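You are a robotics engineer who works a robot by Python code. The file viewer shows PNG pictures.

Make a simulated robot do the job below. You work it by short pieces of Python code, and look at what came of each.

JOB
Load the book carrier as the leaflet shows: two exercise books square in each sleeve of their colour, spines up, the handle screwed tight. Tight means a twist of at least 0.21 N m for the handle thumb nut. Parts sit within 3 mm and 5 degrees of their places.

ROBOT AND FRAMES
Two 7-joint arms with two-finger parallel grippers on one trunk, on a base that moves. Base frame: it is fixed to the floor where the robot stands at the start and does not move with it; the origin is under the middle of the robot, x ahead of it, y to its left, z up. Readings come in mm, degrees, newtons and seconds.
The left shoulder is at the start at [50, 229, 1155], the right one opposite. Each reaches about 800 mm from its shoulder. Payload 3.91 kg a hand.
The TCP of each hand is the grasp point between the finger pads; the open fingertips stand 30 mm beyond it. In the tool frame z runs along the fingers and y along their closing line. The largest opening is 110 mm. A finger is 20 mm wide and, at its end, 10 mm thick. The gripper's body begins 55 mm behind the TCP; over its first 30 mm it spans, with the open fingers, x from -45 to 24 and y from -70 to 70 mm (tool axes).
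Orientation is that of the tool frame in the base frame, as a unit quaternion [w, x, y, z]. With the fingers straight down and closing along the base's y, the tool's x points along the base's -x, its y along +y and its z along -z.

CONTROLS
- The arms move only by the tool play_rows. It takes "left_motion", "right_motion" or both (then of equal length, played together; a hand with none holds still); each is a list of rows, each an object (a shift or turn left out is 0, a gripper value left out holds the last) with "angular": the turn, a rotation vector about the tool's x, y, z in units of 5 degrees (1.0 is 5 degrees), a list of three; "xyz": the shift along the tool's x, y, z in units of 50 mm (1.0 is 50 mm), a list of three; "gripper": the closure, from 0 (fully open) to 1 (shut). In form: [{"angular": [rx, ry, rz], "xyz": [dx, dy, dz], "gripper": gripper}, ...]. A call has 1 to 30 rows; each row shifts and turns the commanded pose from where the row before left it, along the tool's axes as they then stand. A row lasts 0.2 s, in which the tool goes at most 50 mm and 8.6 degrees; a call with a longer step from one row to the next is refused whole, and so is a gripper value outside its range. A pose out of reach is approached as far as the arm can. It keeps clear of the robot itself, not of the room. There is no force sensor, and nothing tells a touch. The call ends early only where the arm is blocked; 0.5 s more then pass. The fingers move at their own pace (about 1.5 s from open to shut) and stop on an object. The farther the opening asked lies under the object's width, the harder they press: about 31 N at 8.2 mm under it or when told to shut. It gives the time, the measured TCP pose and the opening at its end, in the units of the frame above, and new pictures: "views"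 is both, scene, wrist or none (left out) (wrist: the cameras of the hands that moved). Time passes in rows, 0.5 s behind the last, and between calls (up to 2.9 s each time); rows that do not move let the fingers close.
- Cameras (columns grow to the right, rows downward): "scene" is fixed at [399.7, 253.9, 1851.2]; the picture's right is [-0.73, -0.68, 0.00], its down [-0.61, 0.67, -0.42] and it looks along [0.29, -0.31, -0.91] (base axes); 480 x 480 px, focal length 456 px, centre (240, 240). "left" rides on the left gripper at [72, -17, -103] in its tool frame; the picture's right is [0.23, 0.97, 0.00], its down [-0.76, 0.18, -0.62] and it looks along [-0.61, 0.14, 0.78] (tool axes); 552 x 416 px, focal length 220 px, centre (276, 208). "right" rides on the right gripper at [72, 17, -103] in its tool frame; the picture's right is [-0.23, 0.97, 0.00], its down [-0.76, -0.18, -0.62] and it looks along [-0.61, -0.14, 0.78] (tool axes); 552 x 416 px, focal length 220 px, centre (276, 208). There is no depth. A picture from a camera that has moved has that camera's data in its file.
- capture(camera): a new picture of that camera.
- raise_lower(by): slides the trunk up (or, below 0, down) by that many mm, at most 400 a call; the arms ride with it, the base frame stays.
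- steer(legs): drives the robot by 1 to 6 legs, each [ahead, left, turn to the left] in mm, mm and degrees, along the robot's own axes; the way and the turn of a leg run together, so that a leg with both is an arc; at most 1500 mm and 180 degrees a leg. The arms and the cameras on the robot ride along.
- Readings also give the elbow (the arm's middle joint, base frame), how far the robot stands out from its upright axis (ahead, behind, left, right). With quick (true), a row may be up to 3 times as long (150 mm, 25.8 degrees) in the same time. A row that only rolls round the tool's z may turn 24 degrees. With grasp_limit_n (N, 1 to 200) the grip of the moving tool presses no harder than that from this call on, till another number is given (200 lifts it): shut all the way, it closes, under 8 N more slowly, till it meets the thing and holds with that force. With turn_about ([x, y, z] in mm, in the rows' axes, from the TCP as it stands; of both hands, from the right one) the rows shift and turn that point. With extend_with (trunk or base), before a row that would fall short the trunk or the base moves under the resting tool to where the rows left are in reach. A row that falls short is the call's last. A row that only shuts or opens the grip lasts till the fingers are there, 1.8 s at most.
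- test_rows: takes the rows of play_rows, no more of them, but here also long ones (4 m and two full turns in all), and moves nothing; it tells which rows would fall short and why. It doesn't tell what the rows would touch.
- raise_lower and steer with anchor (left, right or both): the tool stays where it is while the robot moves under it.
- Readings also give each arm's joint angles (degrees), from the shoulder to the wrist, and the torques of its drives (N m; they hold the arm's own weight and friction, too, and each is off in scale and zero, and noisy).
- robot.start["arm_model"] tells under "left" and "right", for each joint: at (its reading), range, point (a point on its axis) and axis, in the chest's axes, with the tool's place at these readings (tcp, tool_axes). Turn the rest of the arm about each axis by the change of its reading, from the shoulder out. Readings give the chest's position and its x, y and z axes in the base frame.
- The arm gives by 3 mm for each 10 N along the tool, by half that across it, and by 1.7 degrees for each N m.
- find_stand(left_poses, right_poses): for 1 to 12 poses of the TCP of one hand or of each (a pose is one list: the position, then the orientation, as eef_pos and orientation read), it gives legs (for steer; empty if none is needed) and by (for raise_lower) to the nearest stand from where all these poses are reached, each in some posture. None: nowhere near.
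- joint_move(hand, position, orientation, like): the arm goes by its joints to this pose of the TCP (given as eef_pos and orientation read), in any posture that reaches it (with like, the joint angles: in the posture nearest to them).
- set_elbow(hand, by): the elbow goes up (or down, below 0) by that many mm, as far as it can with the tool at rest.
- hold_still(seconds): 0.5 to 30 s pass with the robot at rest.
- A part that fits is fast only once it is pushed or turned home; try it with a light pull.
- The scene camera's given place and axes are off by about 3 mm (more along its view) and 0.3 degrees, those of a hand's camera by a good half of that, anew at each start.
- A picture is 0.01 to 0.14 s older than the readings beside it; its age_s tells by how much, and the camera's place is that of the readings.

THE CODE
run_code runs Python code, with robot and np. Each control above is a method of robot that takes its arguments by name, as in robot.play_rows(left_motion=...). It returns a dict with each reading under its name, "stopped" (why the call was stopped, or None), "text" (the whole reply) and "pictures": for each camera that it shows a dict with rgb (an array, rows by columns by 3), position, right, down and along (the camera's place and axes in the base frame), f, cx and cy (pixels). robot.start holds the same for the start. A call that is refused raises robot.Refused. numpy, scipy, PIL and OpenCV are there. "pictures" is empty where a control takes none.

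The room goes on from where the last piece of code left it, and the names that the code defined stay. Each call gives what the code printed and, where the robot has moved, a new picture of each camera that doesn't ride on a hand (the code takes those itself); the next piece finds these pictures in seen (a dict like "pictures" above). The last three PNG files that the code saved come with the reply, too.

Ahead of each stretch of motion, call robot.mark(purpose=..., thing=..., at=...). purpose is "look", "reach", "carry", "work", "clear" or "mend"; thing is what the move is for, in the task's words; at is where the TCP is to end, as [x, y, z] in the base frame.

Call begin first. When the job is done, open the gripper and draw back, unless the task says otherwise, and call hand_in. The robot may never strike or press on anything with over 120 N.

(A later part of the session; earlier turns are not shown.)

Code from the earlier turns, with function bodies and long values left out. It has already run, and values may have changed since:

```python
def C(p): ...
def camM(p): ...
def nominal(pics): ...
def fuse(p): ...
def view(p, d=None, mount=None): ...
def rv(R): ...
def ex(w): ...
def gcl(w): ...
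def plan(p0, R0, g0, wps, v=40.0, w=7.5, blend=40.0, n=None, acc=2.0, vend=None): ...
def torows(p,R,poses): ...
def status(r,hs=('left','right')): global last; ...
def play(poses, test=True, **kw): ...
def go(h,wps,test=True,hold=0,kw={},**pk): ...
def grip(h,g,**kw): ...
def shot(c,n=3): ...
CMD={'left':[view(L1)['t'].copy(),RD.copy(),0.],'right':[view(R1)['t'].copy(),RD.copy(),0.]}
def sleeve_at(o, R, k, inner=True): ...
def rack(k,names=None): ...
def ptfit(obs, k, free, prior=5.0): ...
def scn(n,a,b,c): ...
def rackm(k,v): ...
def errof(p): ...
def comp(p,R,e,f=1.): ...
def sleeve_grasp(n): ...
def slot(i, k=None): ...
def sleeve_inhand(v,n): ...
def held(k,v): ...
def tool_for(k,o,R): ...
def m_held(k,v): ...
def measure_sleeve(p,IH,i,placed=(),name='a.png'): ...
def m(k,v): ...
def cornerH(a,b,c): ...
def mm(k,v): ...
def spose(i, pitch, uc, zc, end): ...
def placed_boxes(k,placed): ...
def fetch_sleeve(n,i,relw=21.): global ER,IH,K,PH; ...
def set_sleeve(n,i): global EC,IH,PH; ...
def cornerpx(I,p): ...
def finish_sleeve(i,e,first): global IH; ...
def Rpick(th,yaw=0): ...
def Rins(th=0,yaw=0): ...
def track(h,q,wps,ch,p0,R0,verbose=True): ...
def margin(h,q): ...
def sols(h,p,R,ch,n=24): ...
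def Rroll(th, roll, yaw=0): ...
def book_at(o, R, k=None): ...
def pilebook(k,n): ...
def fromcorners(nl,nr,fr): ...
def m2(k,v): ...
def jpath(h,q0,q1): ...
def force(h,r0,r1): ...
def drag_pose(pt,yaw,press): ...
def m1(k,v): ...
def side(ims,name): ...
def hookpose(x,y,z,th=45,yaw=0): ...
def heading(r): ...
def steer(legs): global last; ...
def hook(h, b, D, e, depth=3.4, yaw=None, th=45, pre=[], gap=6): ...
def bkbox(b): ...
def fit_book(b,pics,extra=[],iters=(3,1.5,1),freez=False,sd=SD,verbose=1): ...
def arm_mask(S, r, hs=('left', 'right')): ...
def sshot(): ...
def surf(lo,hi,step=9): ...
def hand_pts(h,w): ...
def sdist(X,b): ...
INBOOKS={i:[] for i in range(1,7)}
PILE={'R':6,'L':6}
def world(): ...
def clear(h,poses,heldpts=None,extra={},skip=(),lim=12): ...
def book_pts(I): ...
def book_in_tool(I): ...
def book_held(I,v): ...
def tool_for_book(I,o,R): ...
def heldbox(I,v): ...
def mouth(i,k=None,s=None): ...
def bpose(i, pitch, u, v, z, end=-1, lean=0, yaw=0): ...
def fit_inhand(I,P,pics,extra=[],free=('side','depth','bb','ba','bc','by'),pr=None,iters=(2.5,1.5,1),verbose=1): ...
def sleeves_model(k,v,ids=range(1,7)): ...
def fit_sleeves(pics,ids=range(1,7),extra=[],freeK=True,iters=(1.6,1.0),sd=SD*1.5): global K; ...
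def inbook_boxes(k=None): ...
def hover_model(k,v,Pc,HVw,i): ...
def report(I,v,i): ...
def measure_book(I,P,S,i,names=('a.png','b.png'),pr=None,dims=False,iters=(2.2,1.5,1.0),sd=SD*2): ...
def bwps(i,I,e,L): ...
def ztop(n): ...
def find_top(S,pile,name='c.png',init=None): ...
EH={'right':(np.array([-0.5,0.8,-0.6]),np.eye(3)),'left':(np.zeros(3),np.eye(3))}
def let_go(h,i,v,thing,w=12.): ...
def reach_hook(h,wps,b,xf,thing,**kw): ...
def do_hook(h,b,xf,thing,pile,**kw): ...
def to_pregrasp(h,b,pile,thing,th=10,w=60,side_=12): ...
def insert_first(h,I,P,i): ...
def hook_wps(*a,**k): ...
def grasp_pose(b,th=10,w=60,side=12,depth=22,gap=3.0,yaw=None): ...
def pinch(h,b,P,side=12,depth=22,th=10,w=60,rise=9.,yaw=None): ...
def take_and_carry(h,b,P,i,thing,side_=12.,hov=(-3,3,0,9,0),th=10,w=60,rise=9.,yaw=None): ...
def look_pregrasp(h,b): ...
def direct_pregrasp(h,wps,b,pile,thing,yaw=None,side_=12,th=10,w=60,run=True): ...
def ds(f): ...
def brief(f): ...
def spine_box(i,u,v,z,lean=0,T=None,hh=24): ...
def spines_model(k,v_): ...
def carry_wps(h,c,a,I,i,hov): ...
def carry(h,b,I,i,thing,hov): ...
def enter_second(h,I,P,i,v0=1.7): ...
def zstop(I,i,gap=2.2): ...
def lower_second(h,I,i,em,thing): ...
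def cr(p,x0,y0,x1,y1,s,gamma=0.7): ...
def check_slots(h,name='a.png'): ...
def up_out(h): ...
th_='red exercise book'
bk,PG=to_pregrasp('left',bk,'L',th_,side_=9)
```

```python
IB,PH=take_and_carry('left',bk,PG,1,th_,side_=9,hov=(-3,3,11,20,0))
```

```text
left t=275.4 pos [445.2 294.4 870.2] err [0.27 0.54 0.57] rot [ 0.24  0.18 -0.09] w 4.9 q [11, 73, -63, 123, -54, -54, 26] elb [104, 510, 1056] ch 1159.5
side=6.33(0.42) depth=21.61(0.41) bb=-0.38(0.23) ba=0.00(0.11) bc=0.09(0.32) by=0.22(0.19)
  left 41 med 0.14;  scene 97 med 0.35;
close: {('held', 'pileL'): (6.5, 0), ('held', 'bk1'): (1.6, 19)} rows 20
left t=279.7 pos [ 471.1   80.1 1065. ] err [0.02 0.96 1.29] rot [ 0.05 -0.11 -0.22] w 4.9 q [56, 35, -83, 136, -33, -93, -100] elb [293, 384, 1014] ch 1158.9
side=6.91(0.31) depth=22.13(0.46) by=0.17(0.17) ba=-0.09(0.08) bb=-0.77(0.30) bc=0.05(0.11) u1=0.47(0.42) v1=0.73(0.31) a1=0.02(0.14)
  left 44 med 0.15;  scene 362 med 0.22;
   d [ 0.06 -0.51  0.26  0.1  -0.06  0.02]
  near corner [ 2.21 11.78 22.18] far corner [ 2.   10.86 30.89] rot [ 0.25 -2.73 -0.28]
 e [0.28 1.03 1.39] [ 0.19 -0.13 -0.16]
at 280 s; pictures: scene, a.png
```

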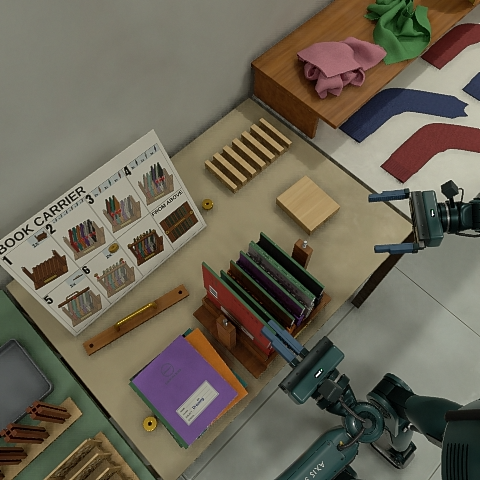

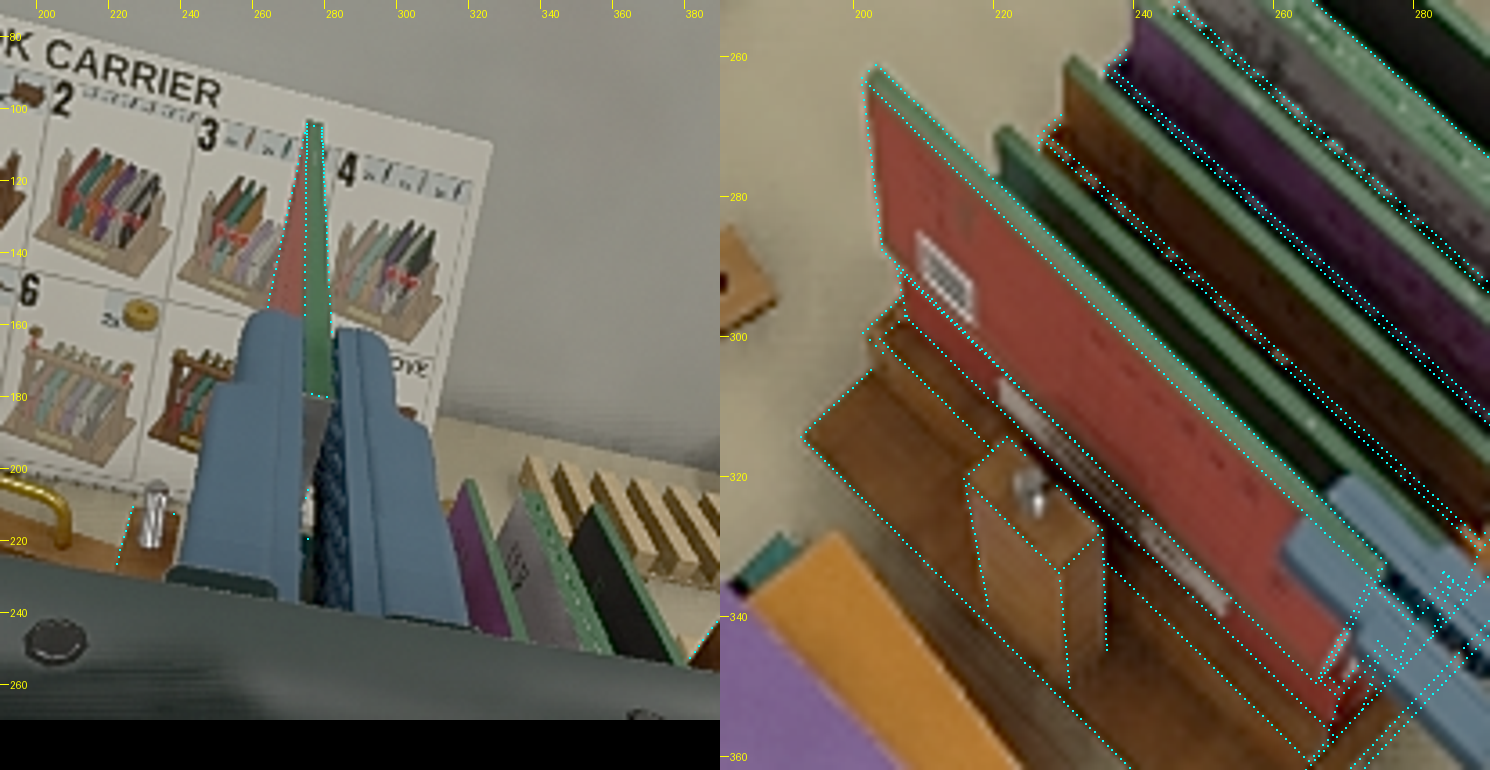

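```python
em=enter_second('left',IB,PH,1,v0=1.4)
c=lower_second('left',IB,1,em,th_)
S,Pr,P=check_slots('left')
bk=find_top(S,'L'); print(bk)
```

```text
left t=282.3 pos [ 471.5   70.  1026. ] err [0.05 0.25 0.56] rot [ 0.25 -0.07  0.31] w 4.9 q [52, 33, -86, 131, -38, -93, -97] elb [286, 376, 995] ch 1158.9
 F [ 2.79 -0.04 -0.02]
side=7.23(0.31) depth=22.47(0.45) by=0.14(0.17) ba=-0.05(0.08) bb=-0.44(0.29) bc=0.01(0.12) u1=0.34(0.42) v1=0.67(0.28) a1=0.00(0.14)
  left 85 med 0.15;  scene 370 med 0.23;
   d [-0.41 -0.35  1.5   0.06 -0.06 -0.09]
  near corner [  0.22   1.81 -16.09] far corner [  0.12   2.69 -10.25] rot [ 0.25 -1.83  0.28]
 e [0.12 0.32 1.4 ] [ 0.38 -0.07  0.14]
left t=284.3 pos [474.5  71.7 960.2] err [-1.05  0.73  1.12] rot [ 0.01 -0.11  0.21] w 4.9 q [47, 34, -91, 124, -44, -89, -89] elb [273, 375, 978] ch 1159.2
 zs -83.23453755663306 F [ 2.04 -1.05 -0.43]
side=6.74(0.33) depth=22.73(0.48) by=0.23(0.17) ba=-0.00(0.09) bb=-0.12(0.35) bc=0.02(0.12) u1=0.22(0.42) v1=0.81(0.27) a1=0.01(0.14)
  left 132 med 0.2;  scene 390 med 0.22;
   d [ 0.28 -0.22  0.77  0.23  0.05 -0.06]
  near corner [  0.92   2.59 -82.81] far corner [  0.91   2.9  -81.02] rot [-0.03 -0.56  0.1 ]
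left t=284.8 pos [474.5  71.7 960.3] err [-1.05  0.73  1.22] rot [0.09 0.22 0.13] w 13.8 q [47, 34, -91, 124, -44, -89, -89] elb [273, 375, 978] ch 1159.2
x=568.91(0.35) y=250.72(0.33) a=-1.50(0.29)
  scene 58 med 0.23;
[np.float64(568.9100933161956), np.float64(250.724201175381), 832.9000000000001, np.float64(-1.5023059472182114)]
at 285 s; pictures: scene, b.png, a.png, c.png
```

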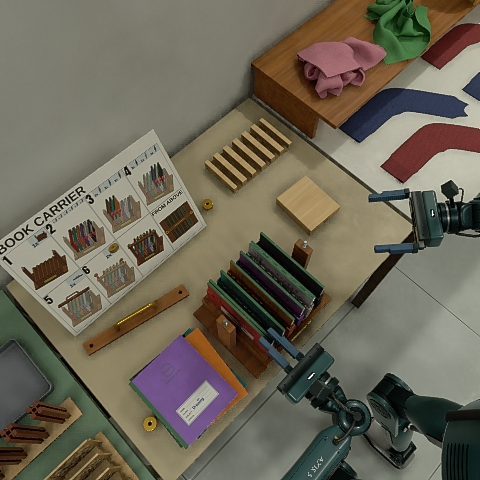

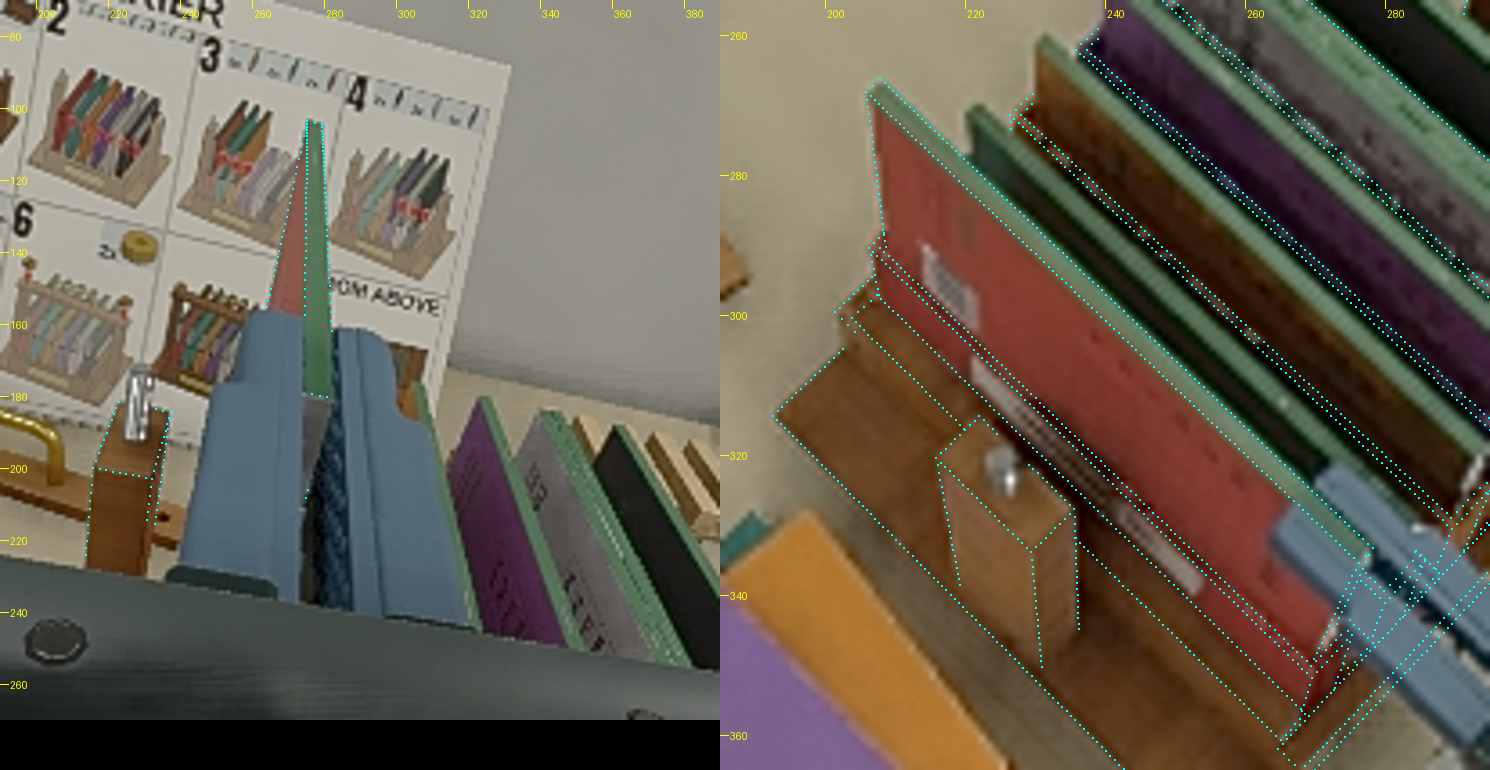

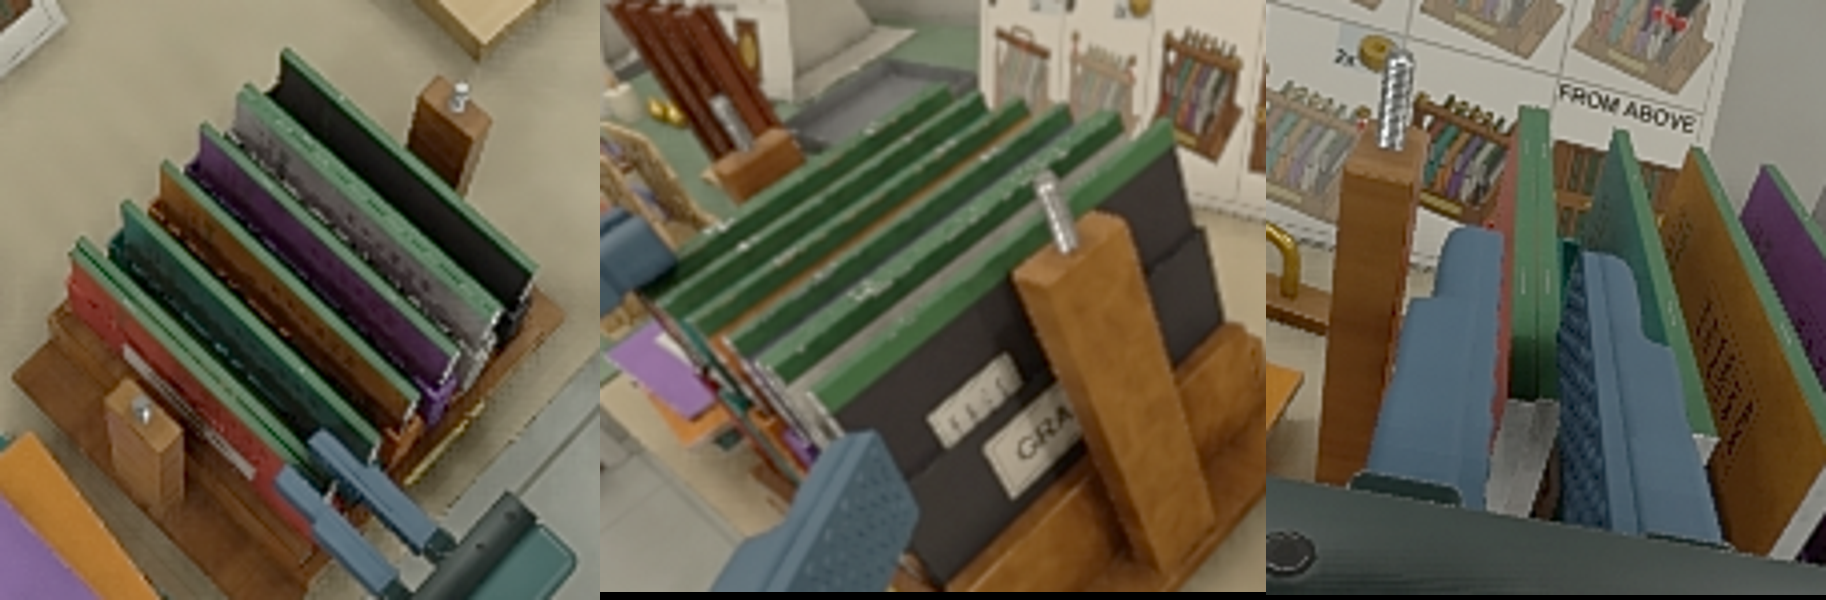

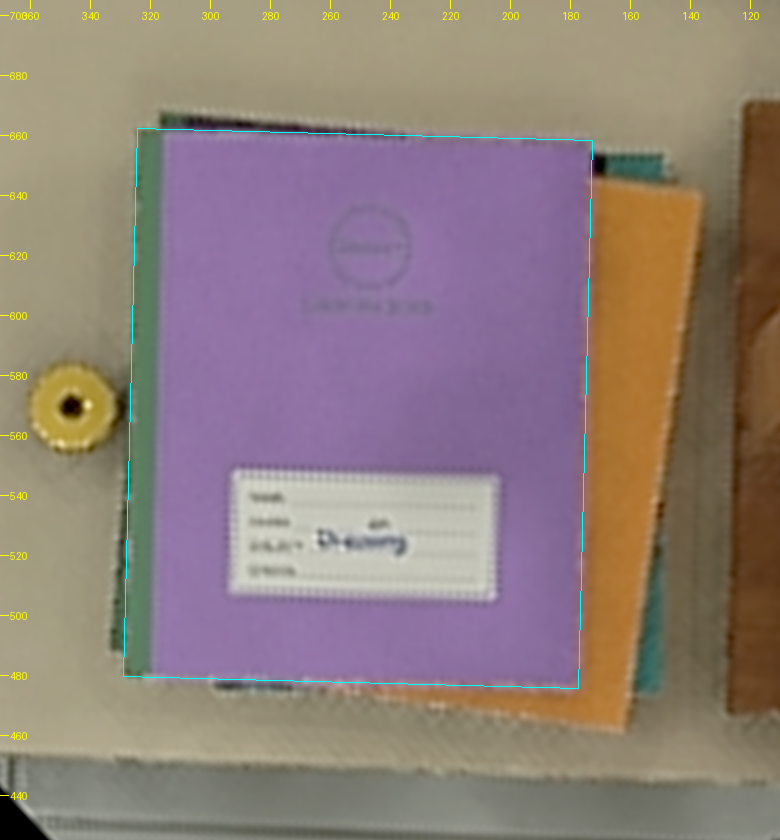

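```python
INBOOKS[1].append(2.5)
th_='purple exercise book'
reach_hook('left',up_out('left'),bk,631,th_)
bk=do_hook('left',bk,631,th_,'L'); print(bk)
```

```text
close: {('fing', 'bk1'): (5.4, 0), ('fing', 'pileL'): (9.4, 13)} rows 14
TEST: left hand would fall short: row 4 (row 4: joint 4 at its end (1 is at the shoulder); short by 5.0 mm and 1.0 degrees; another posture of the arm reaches the last pose; with extend_with the robot looks for a place from which the rows are in reach)
Traceback (most recent call last):
  File "code97", line 3, in <module>
    reach_hook('left',up_out('left'),bk,631,th_)
    ~~~~~~~~~~^^^^^^^^^^^^^^^^^^^^^^^^^^^^^^^^^^
RuntimeError: test failed
at 285 s; pictures: scene
```

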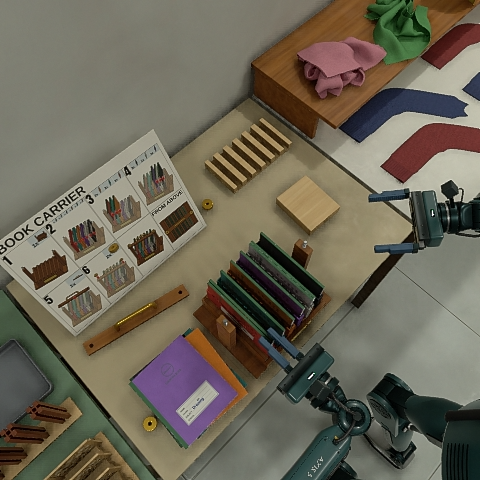

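```python
def reach_hookL(b,xf,thing,h='left',**kw):
    w=hook_wps(b,xf,EH[h],**kw); c=CMD[h][0].copy()
    via=[(c+[-4,0,38],None,None,22),((500,max(c[1],40)+65,1030),Rins(20,-2),gcl(30),55),((590,w[0][0][1]-10,990),Rins(42,-2),gcl(50),60)]
    ps=plan(*CMD[h],via+[(w[0][0]+[-5,0,30],w[0][1],None,20),w[0]],v=40,w=7,vend=3)
    cl=clear(h,ps,extra={'top':bkbox(b)},lim=20)
    if any(v[0]<1.5 for v in cl.values()): raise RuntimeError('path')
    robot.mark(purpose='reach',thing=thing,at=w[1][0].tolist())
    play({h:ps})
reach_hookL(bk,631,th_)
bk=do_hook('left',bk,631,th_,'L'); print(bk)
```

```text
close: {('fing', 'bk1'): (6.2, 0), ('fing', 'bk2'): (9.7, 0), ('fing', 'pileL'): (9.4, 12), ('fing', 'top'): (11.8, 12)} rows 13
left t=287.9 pos [652.7 244.  871.2] err [-1.73 -2.33  1.41] rot [-0.29  0.08  0.02] w 50.0 q [60, 45, -73, 87, 35, -50, -128] elb [280, 422, 1049] ch 1160.4
 e [-1.16 -1.72  1.78] [-0.22  0.06  0.06]
left t=289.8 pos [621.4 248.4 856.8] err [ 0.48 -1.32  1.86] rot [-0.3  -0.15  0.09] w 50.0 q [56, 49, -73, 94, 31, -50, -123] elb [258, 441, 1044] ch 1160.4
 tip edge [635.33 248.87 828.51] depth 4.389160296453042 e [ 0.19 -0.28  1.82]
x=540.73(0.29) y=252.66(0.29) a=-1.53(0.17)
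  left 37 med 0.18;  scene 31 med 0.18;
[np.float64(540.7309831876581), np.float64(252.66398857731414), np.float64(832.9000000000001), np.float64(-1.5306918284740871)]
at 290 s; pictures: scene, a.png
```

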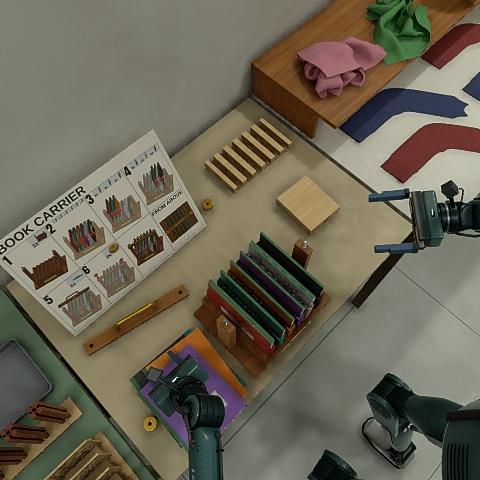

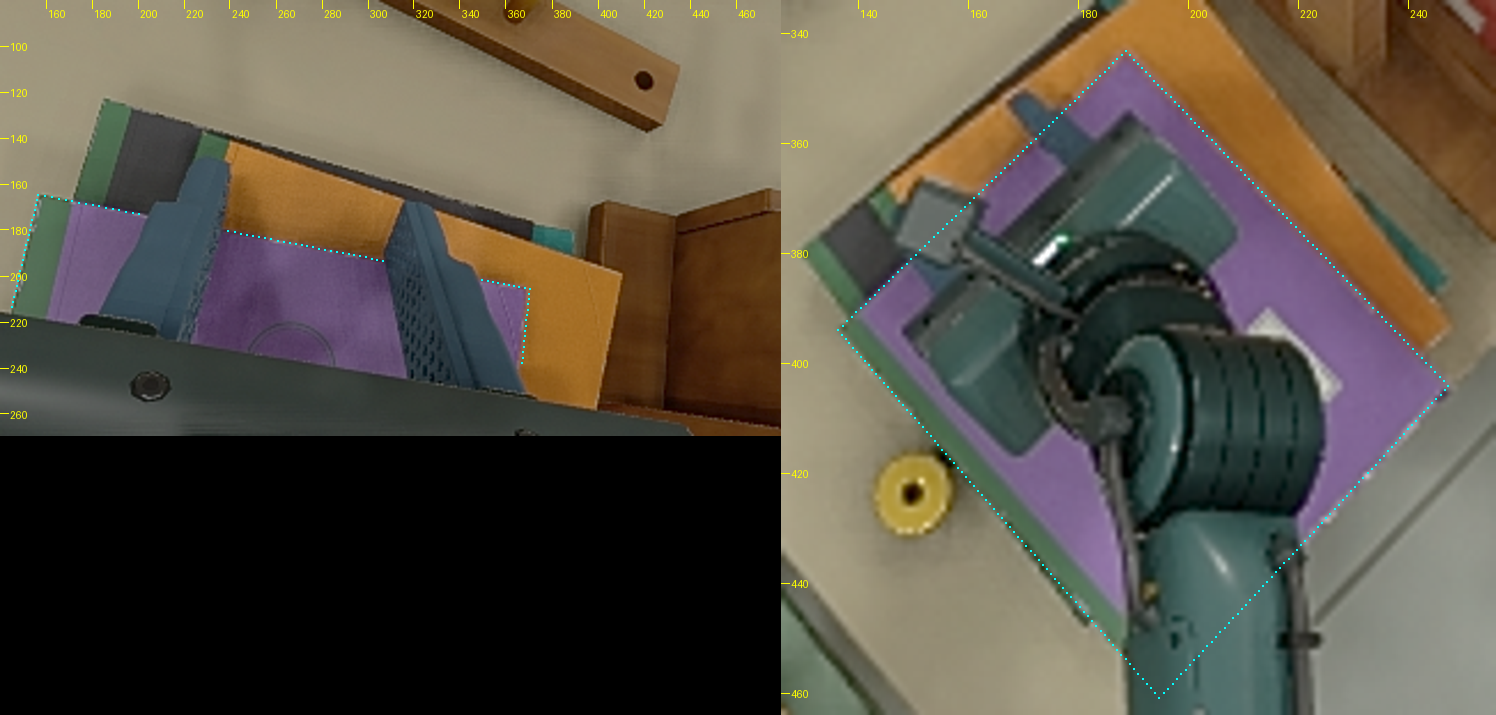

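```python
bk,PG=to_pregrasp('left',bk,'L',th_,side_=9); print(bk,PILE)
assert abs(bk[0]-540)<3 and abs(bk[1]-252.6)<3
IB,PH=take_and_carry('left',bk,PG,4,th_,side_=9.5,hov=(-3,3,11,20,0))
```

```text
close: {('fing', 'pileL'): (3.5, 0), ('fing', 'top'): (1.5, 0)} rows 17
left t=293.5 pos [412.9 321.4 856.1] err [ 0.24 -1.61  0.6 ] rot [ 0.09  0.1  -0.09] w 59.7 q [1, 77, -59, 122, -64, -56, 36] elb [84, 519, 1074] ch 1160.4
x=539.79(0.31) y=252.99(0.32) a=-1.80(0.25)
  left 51 med 0.14;  scene 57 med 0.28;
[np.float64(539.7895288150919), np.float64(252.985456076917), np.float64(832.9000000000001), np.float64(-1.7967417608340917)] {'R': 0, 'L': 3}
left t=297.1 pos [447.5 322.6 864.3] err [-0.56 -0.7   0.4 ] rot [0.03 0.32 0.13] w 4.7 q [8, 75, -59, 120, -57, -51, 33] elb [98, 515, 1066] ch 1160.6
side=7.40(0.29) depth=21.84(0.33) bb=-0.46(0.17) ba=-0.03(0.10) bc=0.02(0.31) by=0.13(0.17)
  left 42 med 0.11;  scene 97 med 0.25;
close: {('held', 'pileL'): (6.4, 0), ('held', 'bk3'): (10.9, 19), ('held', 'bk4'): (1.4, 21)} rows 22
left t=301.9 pos [ 469.6  -12.9 1062.8] err [0.13 0.89 1.5 ] rot [-0.03 -0.1  -0.21] w 4.7 q [59, 15, -87, 124, -35, -102, -102] elb [335, 283, 1003] ch 1157.9
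side=7.38(0.31) depth=22.60(0.42) by=0.15(0.17) ba=-0.02(0.09) bb=-0.37(0.25) bc=0.05(0.11) u4=1.40(0.34) v4=0.34(0.33) a4=0.09(0.14)
  left 62 med 0.15;  scene 367 med 0.18;
   d [ 0.09 -0.43 -0.13  0.04 -0.02  0.03]
  near corner [ 1.93 11.16 20.01] far corner [ 1.65 10.44 30.11] rot [ 0.07 -3.17 -0.22]
 e [-0.62  0.71  1.2 ] [ 0.02 -0.08 -0.18]
at 302 s; pictures: scene, b.png, a.png
```

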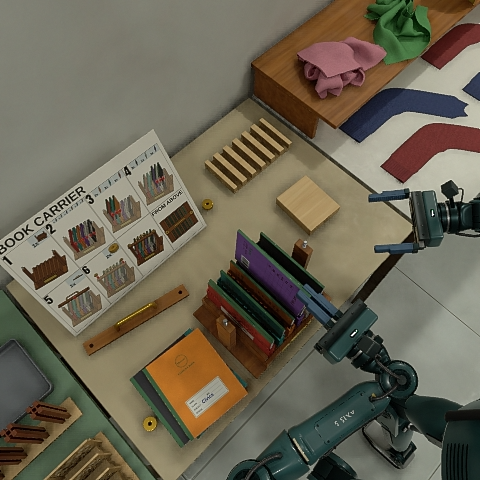

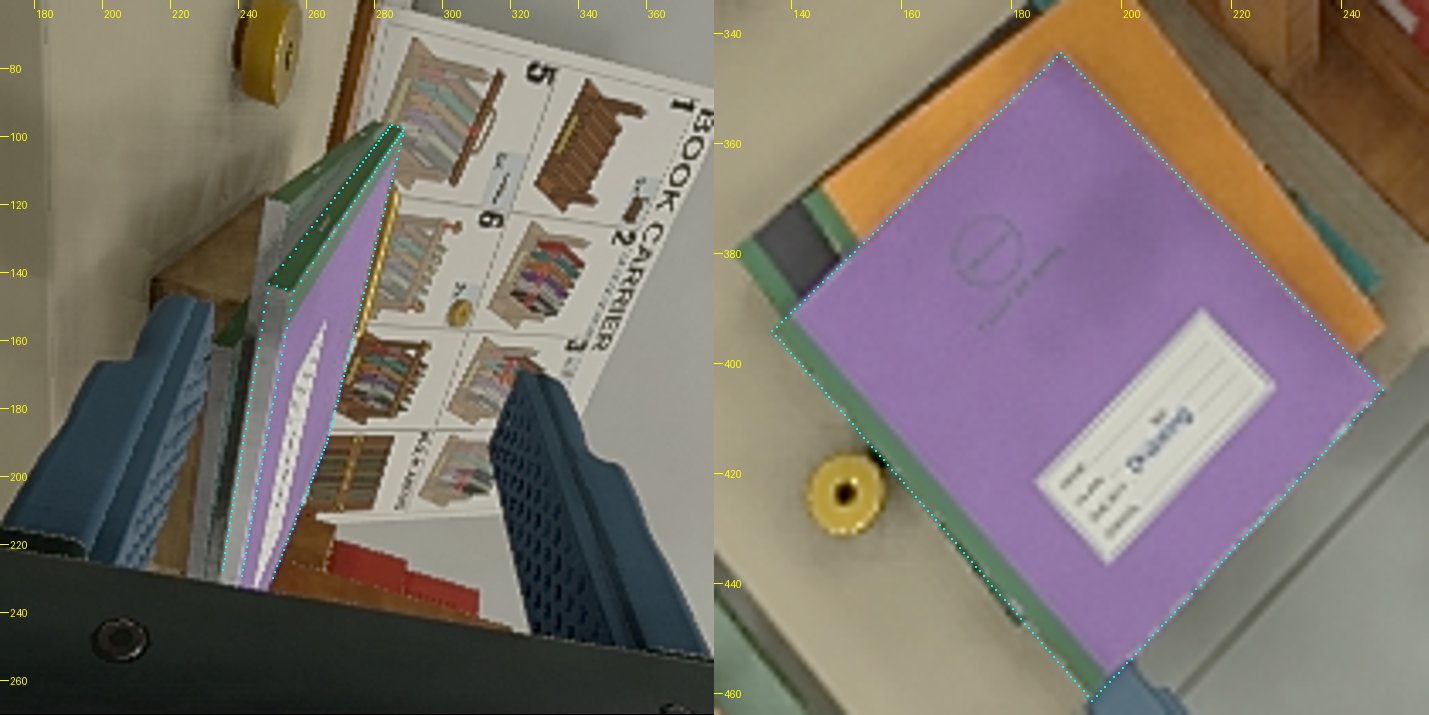

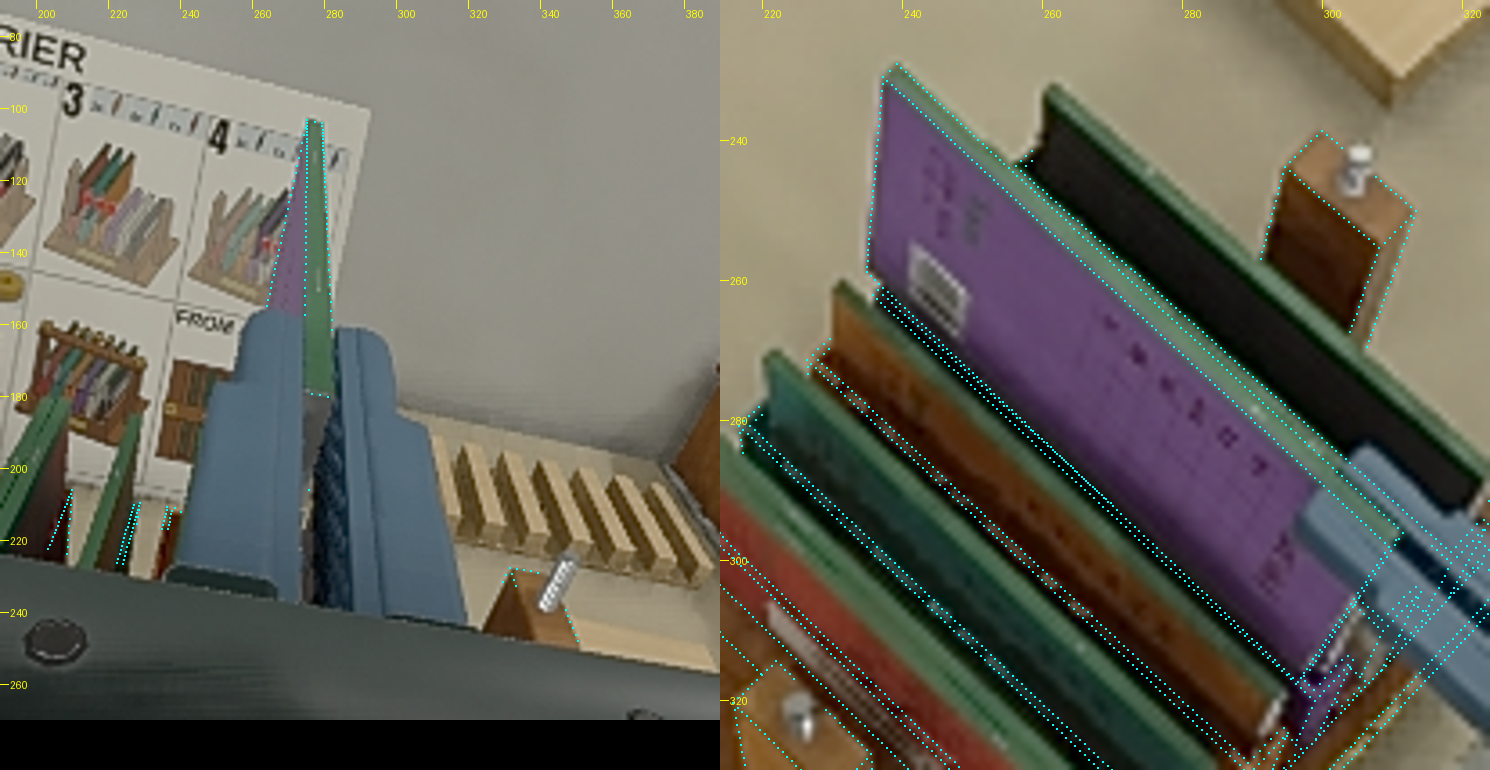

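```python
em=enter_second('left',IB,PH,4,v0=1.5)
c=lower_second('left',IB,4,em,th_)
S,Pr,P=check_slots('left')
bk=find_top(S,'L'); print(bk)
```

```text
left t=304.4 pos [ 470.   -23.6 1026.3] err [-0.8  -0.59  1.6 ] rot [-0.24 -0.11 -0.27] w 4.7 q [56, 14, -90, 119, -37, -100, -98] elb [329, 275, 985] ch 1158.3
 F [ 0.78  0.1  -0.18]
side=7.55(0.30) depth=22.82(0.39) by=0.11(0.17) ba=-0.00(0.08) bb=-0.11(0.23) bc=0.00(0.12) u4=1.50(0.36) v4=0.74(0.35) a4=0.14(0.15)
  left 140 med 0.19;  scene 344 med 0.18;
   d [ 0.07  0.36 -0.4  -0.05 -0.01  0.01]
  near corner [ -0.11   0.   -17.08] far corner [ -0.21  -0.63 -11.04] rot [-0.32 -1.89 -0.2 ]
 e [-0.72 -0.04  0.94] [-0.26 -0.16 -0.25]
left t=306.4 pos [476.2 -21.9 960.3] err [ 0.86 -0.41  0.91] rot [-0.1  -0.07 -0.09] w 4.7 q [51, 15, -94, 112, -41, -96, -91] elb [312, 280, 966] ch 1158.3
 zs -82.69590067406307 F [ 2.52 -1.48 -0.22]
side=7.64(0.31) depth=22.95(0.46) by=0.11(0.16) ba=-0.02(0.09) bb=-0.26(0.34) bc=0.00(0.12) u4=1.47(0.46) v4=1.38(0.34) a4=0.18(0.15)
  left 195 med 0.24;  scene 381 med 0.2;
   d [-0.13  0.01 -0.29 -0.11  0.11 -0.05]
  near corner [  0.21   1.84 -82.39] far corner [  0.21   1.98 -82.41] rot [-0.09  0.01  0.04]
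left t=307.0 pos [475.9 -21.9 960.1] err [ 0.56 -0.41  0.71] rot [-0.18 -0.07 -0.01] w 13.7 q [51, 15, -94, 112, -41, -96, -92] elb [312, 280, 964] ch 1158.3
x=562.32(0.29) y=223.24(0.27) a=-8.31(0.25)
  scene 58 med 0.11;
[np.float64(562.3230530412868), np.float64(223.2367225076764), 827.6, np.float64(-8.312985735844656)]
at 307 s; pictures: scene, b.png, a.png, c.png
```

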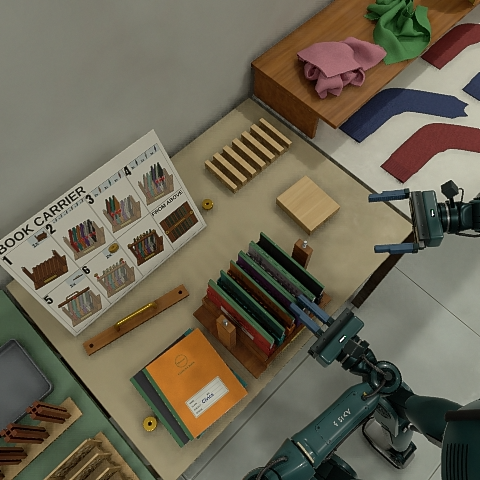

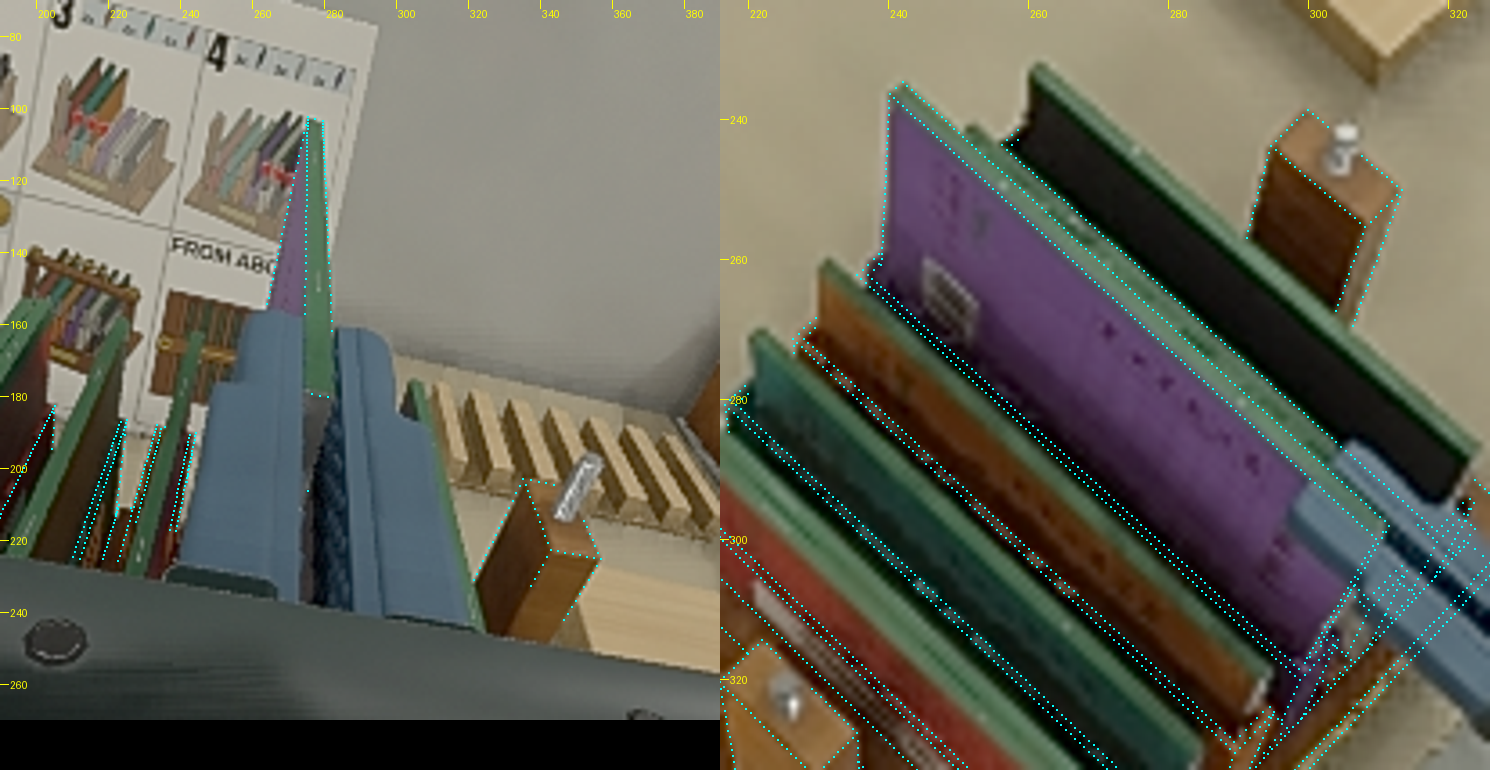

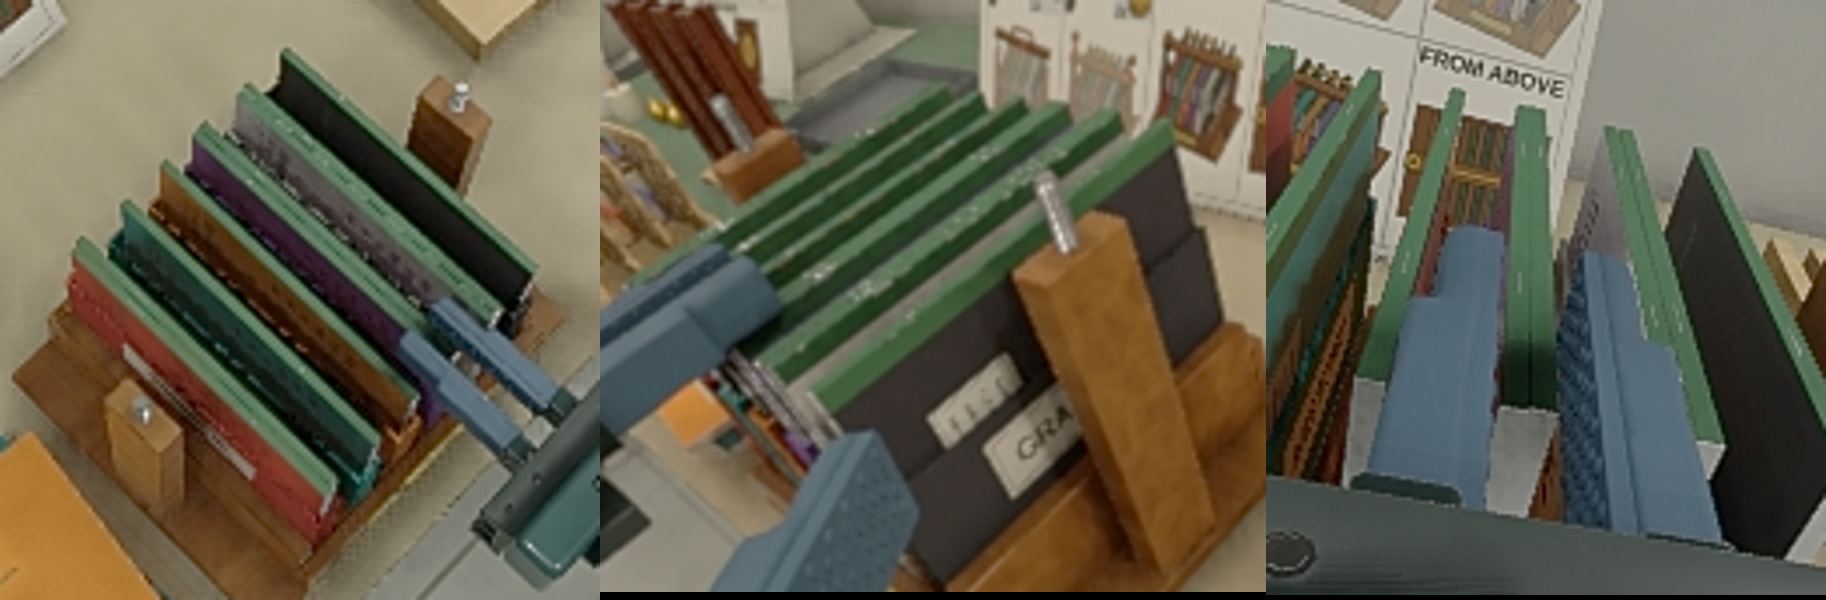

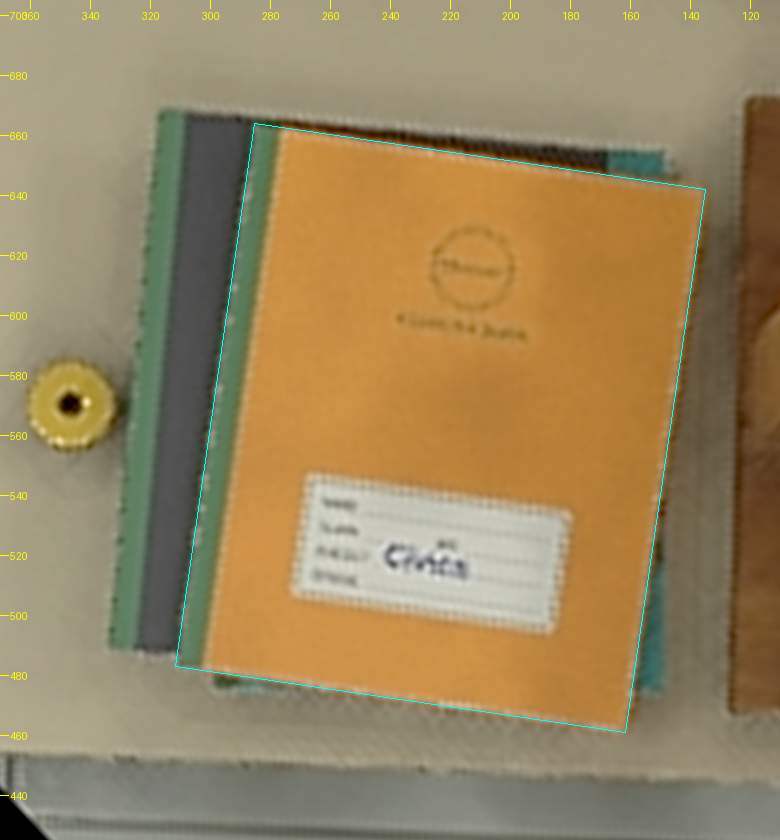

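```python
INBOOKS[4].append(2.0)
th_='orange exercise book'
reach_hookL(bk,626,th_)
bk=do_hook('left',bk,626,th_,'L'); print(bk)
```

```text
close: {('fing', 'bk3'): (7.0, 0), ('fing', 'bk4'): (6.2, 0), ('fing', 'bk5'): (8.8, 0), ('fing', 'studpostL'): (18.1, 6), ('fing', 'pileL'): (9.5, 13), ('fing', 'top'): (12.2, 13)} rows 14
left t=310.3 pos [653.2 221.2 864.8] err [0.59 0.58 0.15] rot [-0.15 -0.18 -0.05] w 49.7 q [57, 41, -71, 86, 32, -53, -127] elb [281, 414, 1033] ch 1158.4
 e [0.22 1.37 0.34] [-0.11 -0.15 -0.09]
left t=312.3 pos [615.4 220.6 851.9] err [0.25 0.01 1.2 ] rot [ 0.07 -0.36  0.15] w 50.2 q [53, 46, -71, 95, 27, -54, -121] elb [261, 427, 1024] ch 1158.4
 tip edge [629.34 220.41 823.73] depth 3.8691118744474124 e [-0.09  0.28  1.24]
x=533.61(0.27) y=219.53(0.24) a=-4.86(0.14)
  left 35 med 0.08;  scene 29 med 0.13;
[np.float64(533.6084858628448), np.float64(219.52583110566184), np.float64(827.6), np.float64(-4.864865266862843)]
at 312 s; pictures: scene, a.png
```

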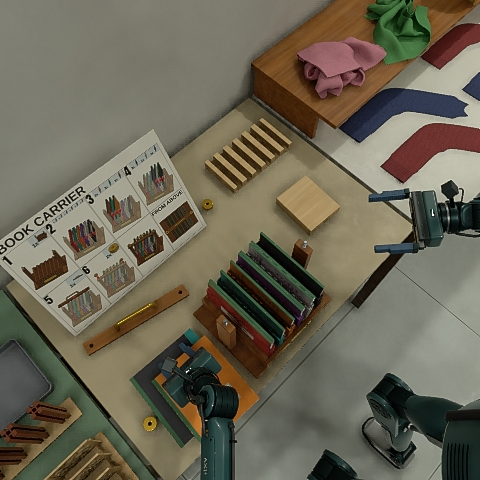

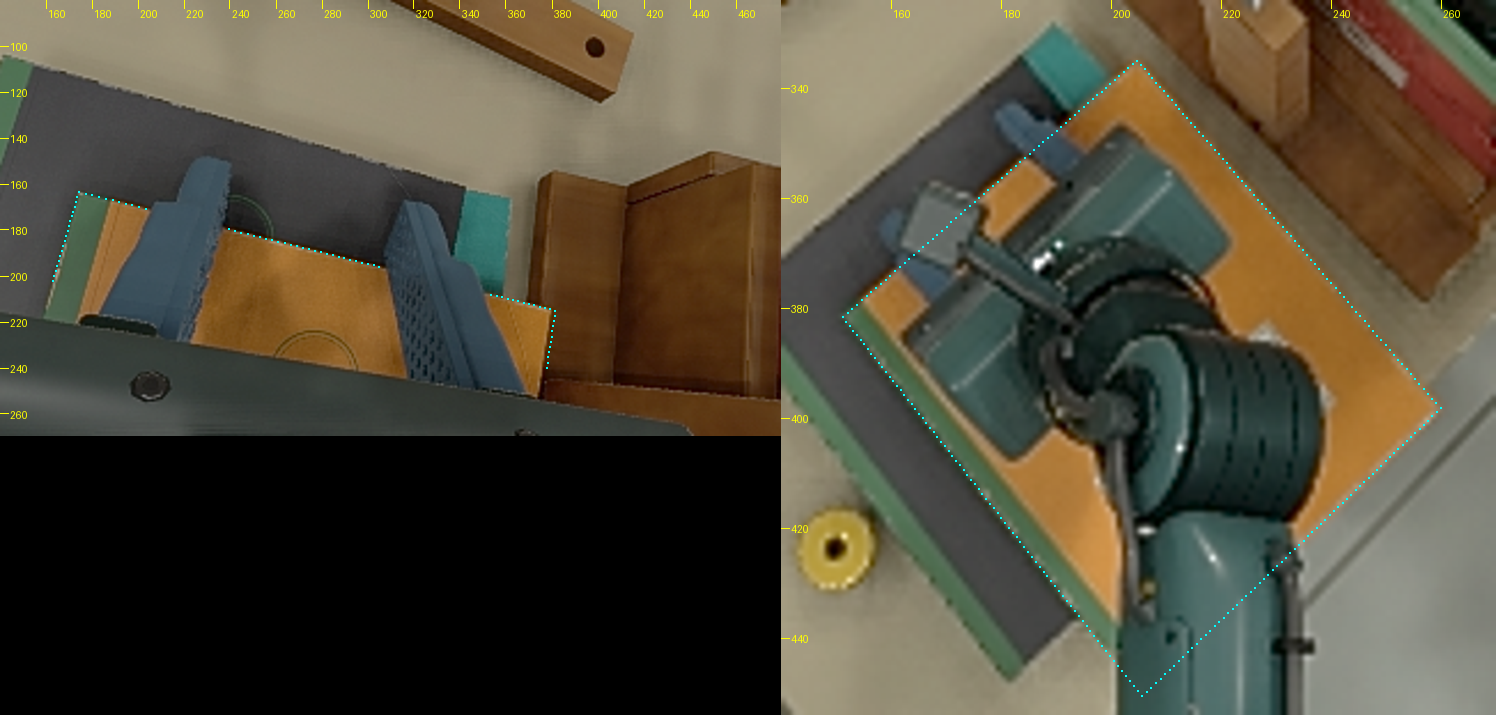

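```python
b0=list(bk)
bk,PG=to_pregrasp('left',bk,'L',th_,side_=9); print(bk,PILE)
assert abs(bk[0]-b0[0])<3 and abs(bk[1]-b0[1])<3
IB,PH=take_and_carry('left',bk,PG,3,th_,side_=9.5,hov=(-3,3,11,20,0))
```

```text
close: {('fing', 'pileL'): (4.5, 0), ('fing', 'top'): (2.1, 0)} rows 17
left t=316.0 pos [410.1 297.1 849.7] err [ 0.25 -0.1  -0.5 ] rot [ 0.02 -0.01 -0.2 ] w 60.1 q [-6, 73, -50, 123, -66, -51, 32] elb [74, 510, 1051] ch 1158.2
x=532.96(0.27) y=219.38(0.26) a=-5.15(0.23)
  left 46 med 0.12;  scene 56 med 0.13;
[np.float64(532.9637625802327), np.float64(219.37930743290062), np.float64(827.6), np.float64(-5.151734085007218)] {'R': 0, 'L': 2}
left t=319.7 pos [446.7 293.9 858.9] err [ 1.57 -0.53 -0.5 ] rot [ 0.09  0.1  -0.18] w 4.8 q [-1, 70, -48, 121, -59, -46, 27] elb [85, 503, 1038] ch 1158.1
side=8.31(0.22) depth=23.51(0.27) bb=-0.70(0.14) ba=-0.02(0.11) bc=-0.02(0.30) by=-0.06(0.19)
  left 43 med 0.11;  scene 95 med 0.18;
close: {('held', 'pileL'): (7.0, 0), ('held', 'bk2'): (10.7, 19), ('held', 'bk3'): (1.7, 20)} rows 22
left t=324.4 pos [ 472.9   17.9 1061. ] err [1.04 0.63 0.49] rot [-0.    0.21 -0.3 ] w 4.8 q [54, 21, -83, 128, -37, -97, -105] elb [318, 314, 985] ch 1159.4
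side=8.28(0.31) depth=23.89(0.43) by=0.11(0.16) ba=-0.01(0.09) bb=-0.70(0.26) bc=-0.03(0.11) u3=0.40(0.36) v3=0.12(0.32) a3=-0.01(0.14)
  left 58 med 0.19;  scene 351 med 0.23;
   d [-0.46 -0.35  0.19  0.02  0.02  0.1 ]
  near corner [ 3.66 10.71 19.97] far corner [ 3.44 10.   28.76] rot [ 0.07 -2.76 -0.22]
 e [ 0.94 -0.07  1.11] [ 0.11  0.24 -0.2 ]
at 324 s; pictures: scene, b.png, a.png
```

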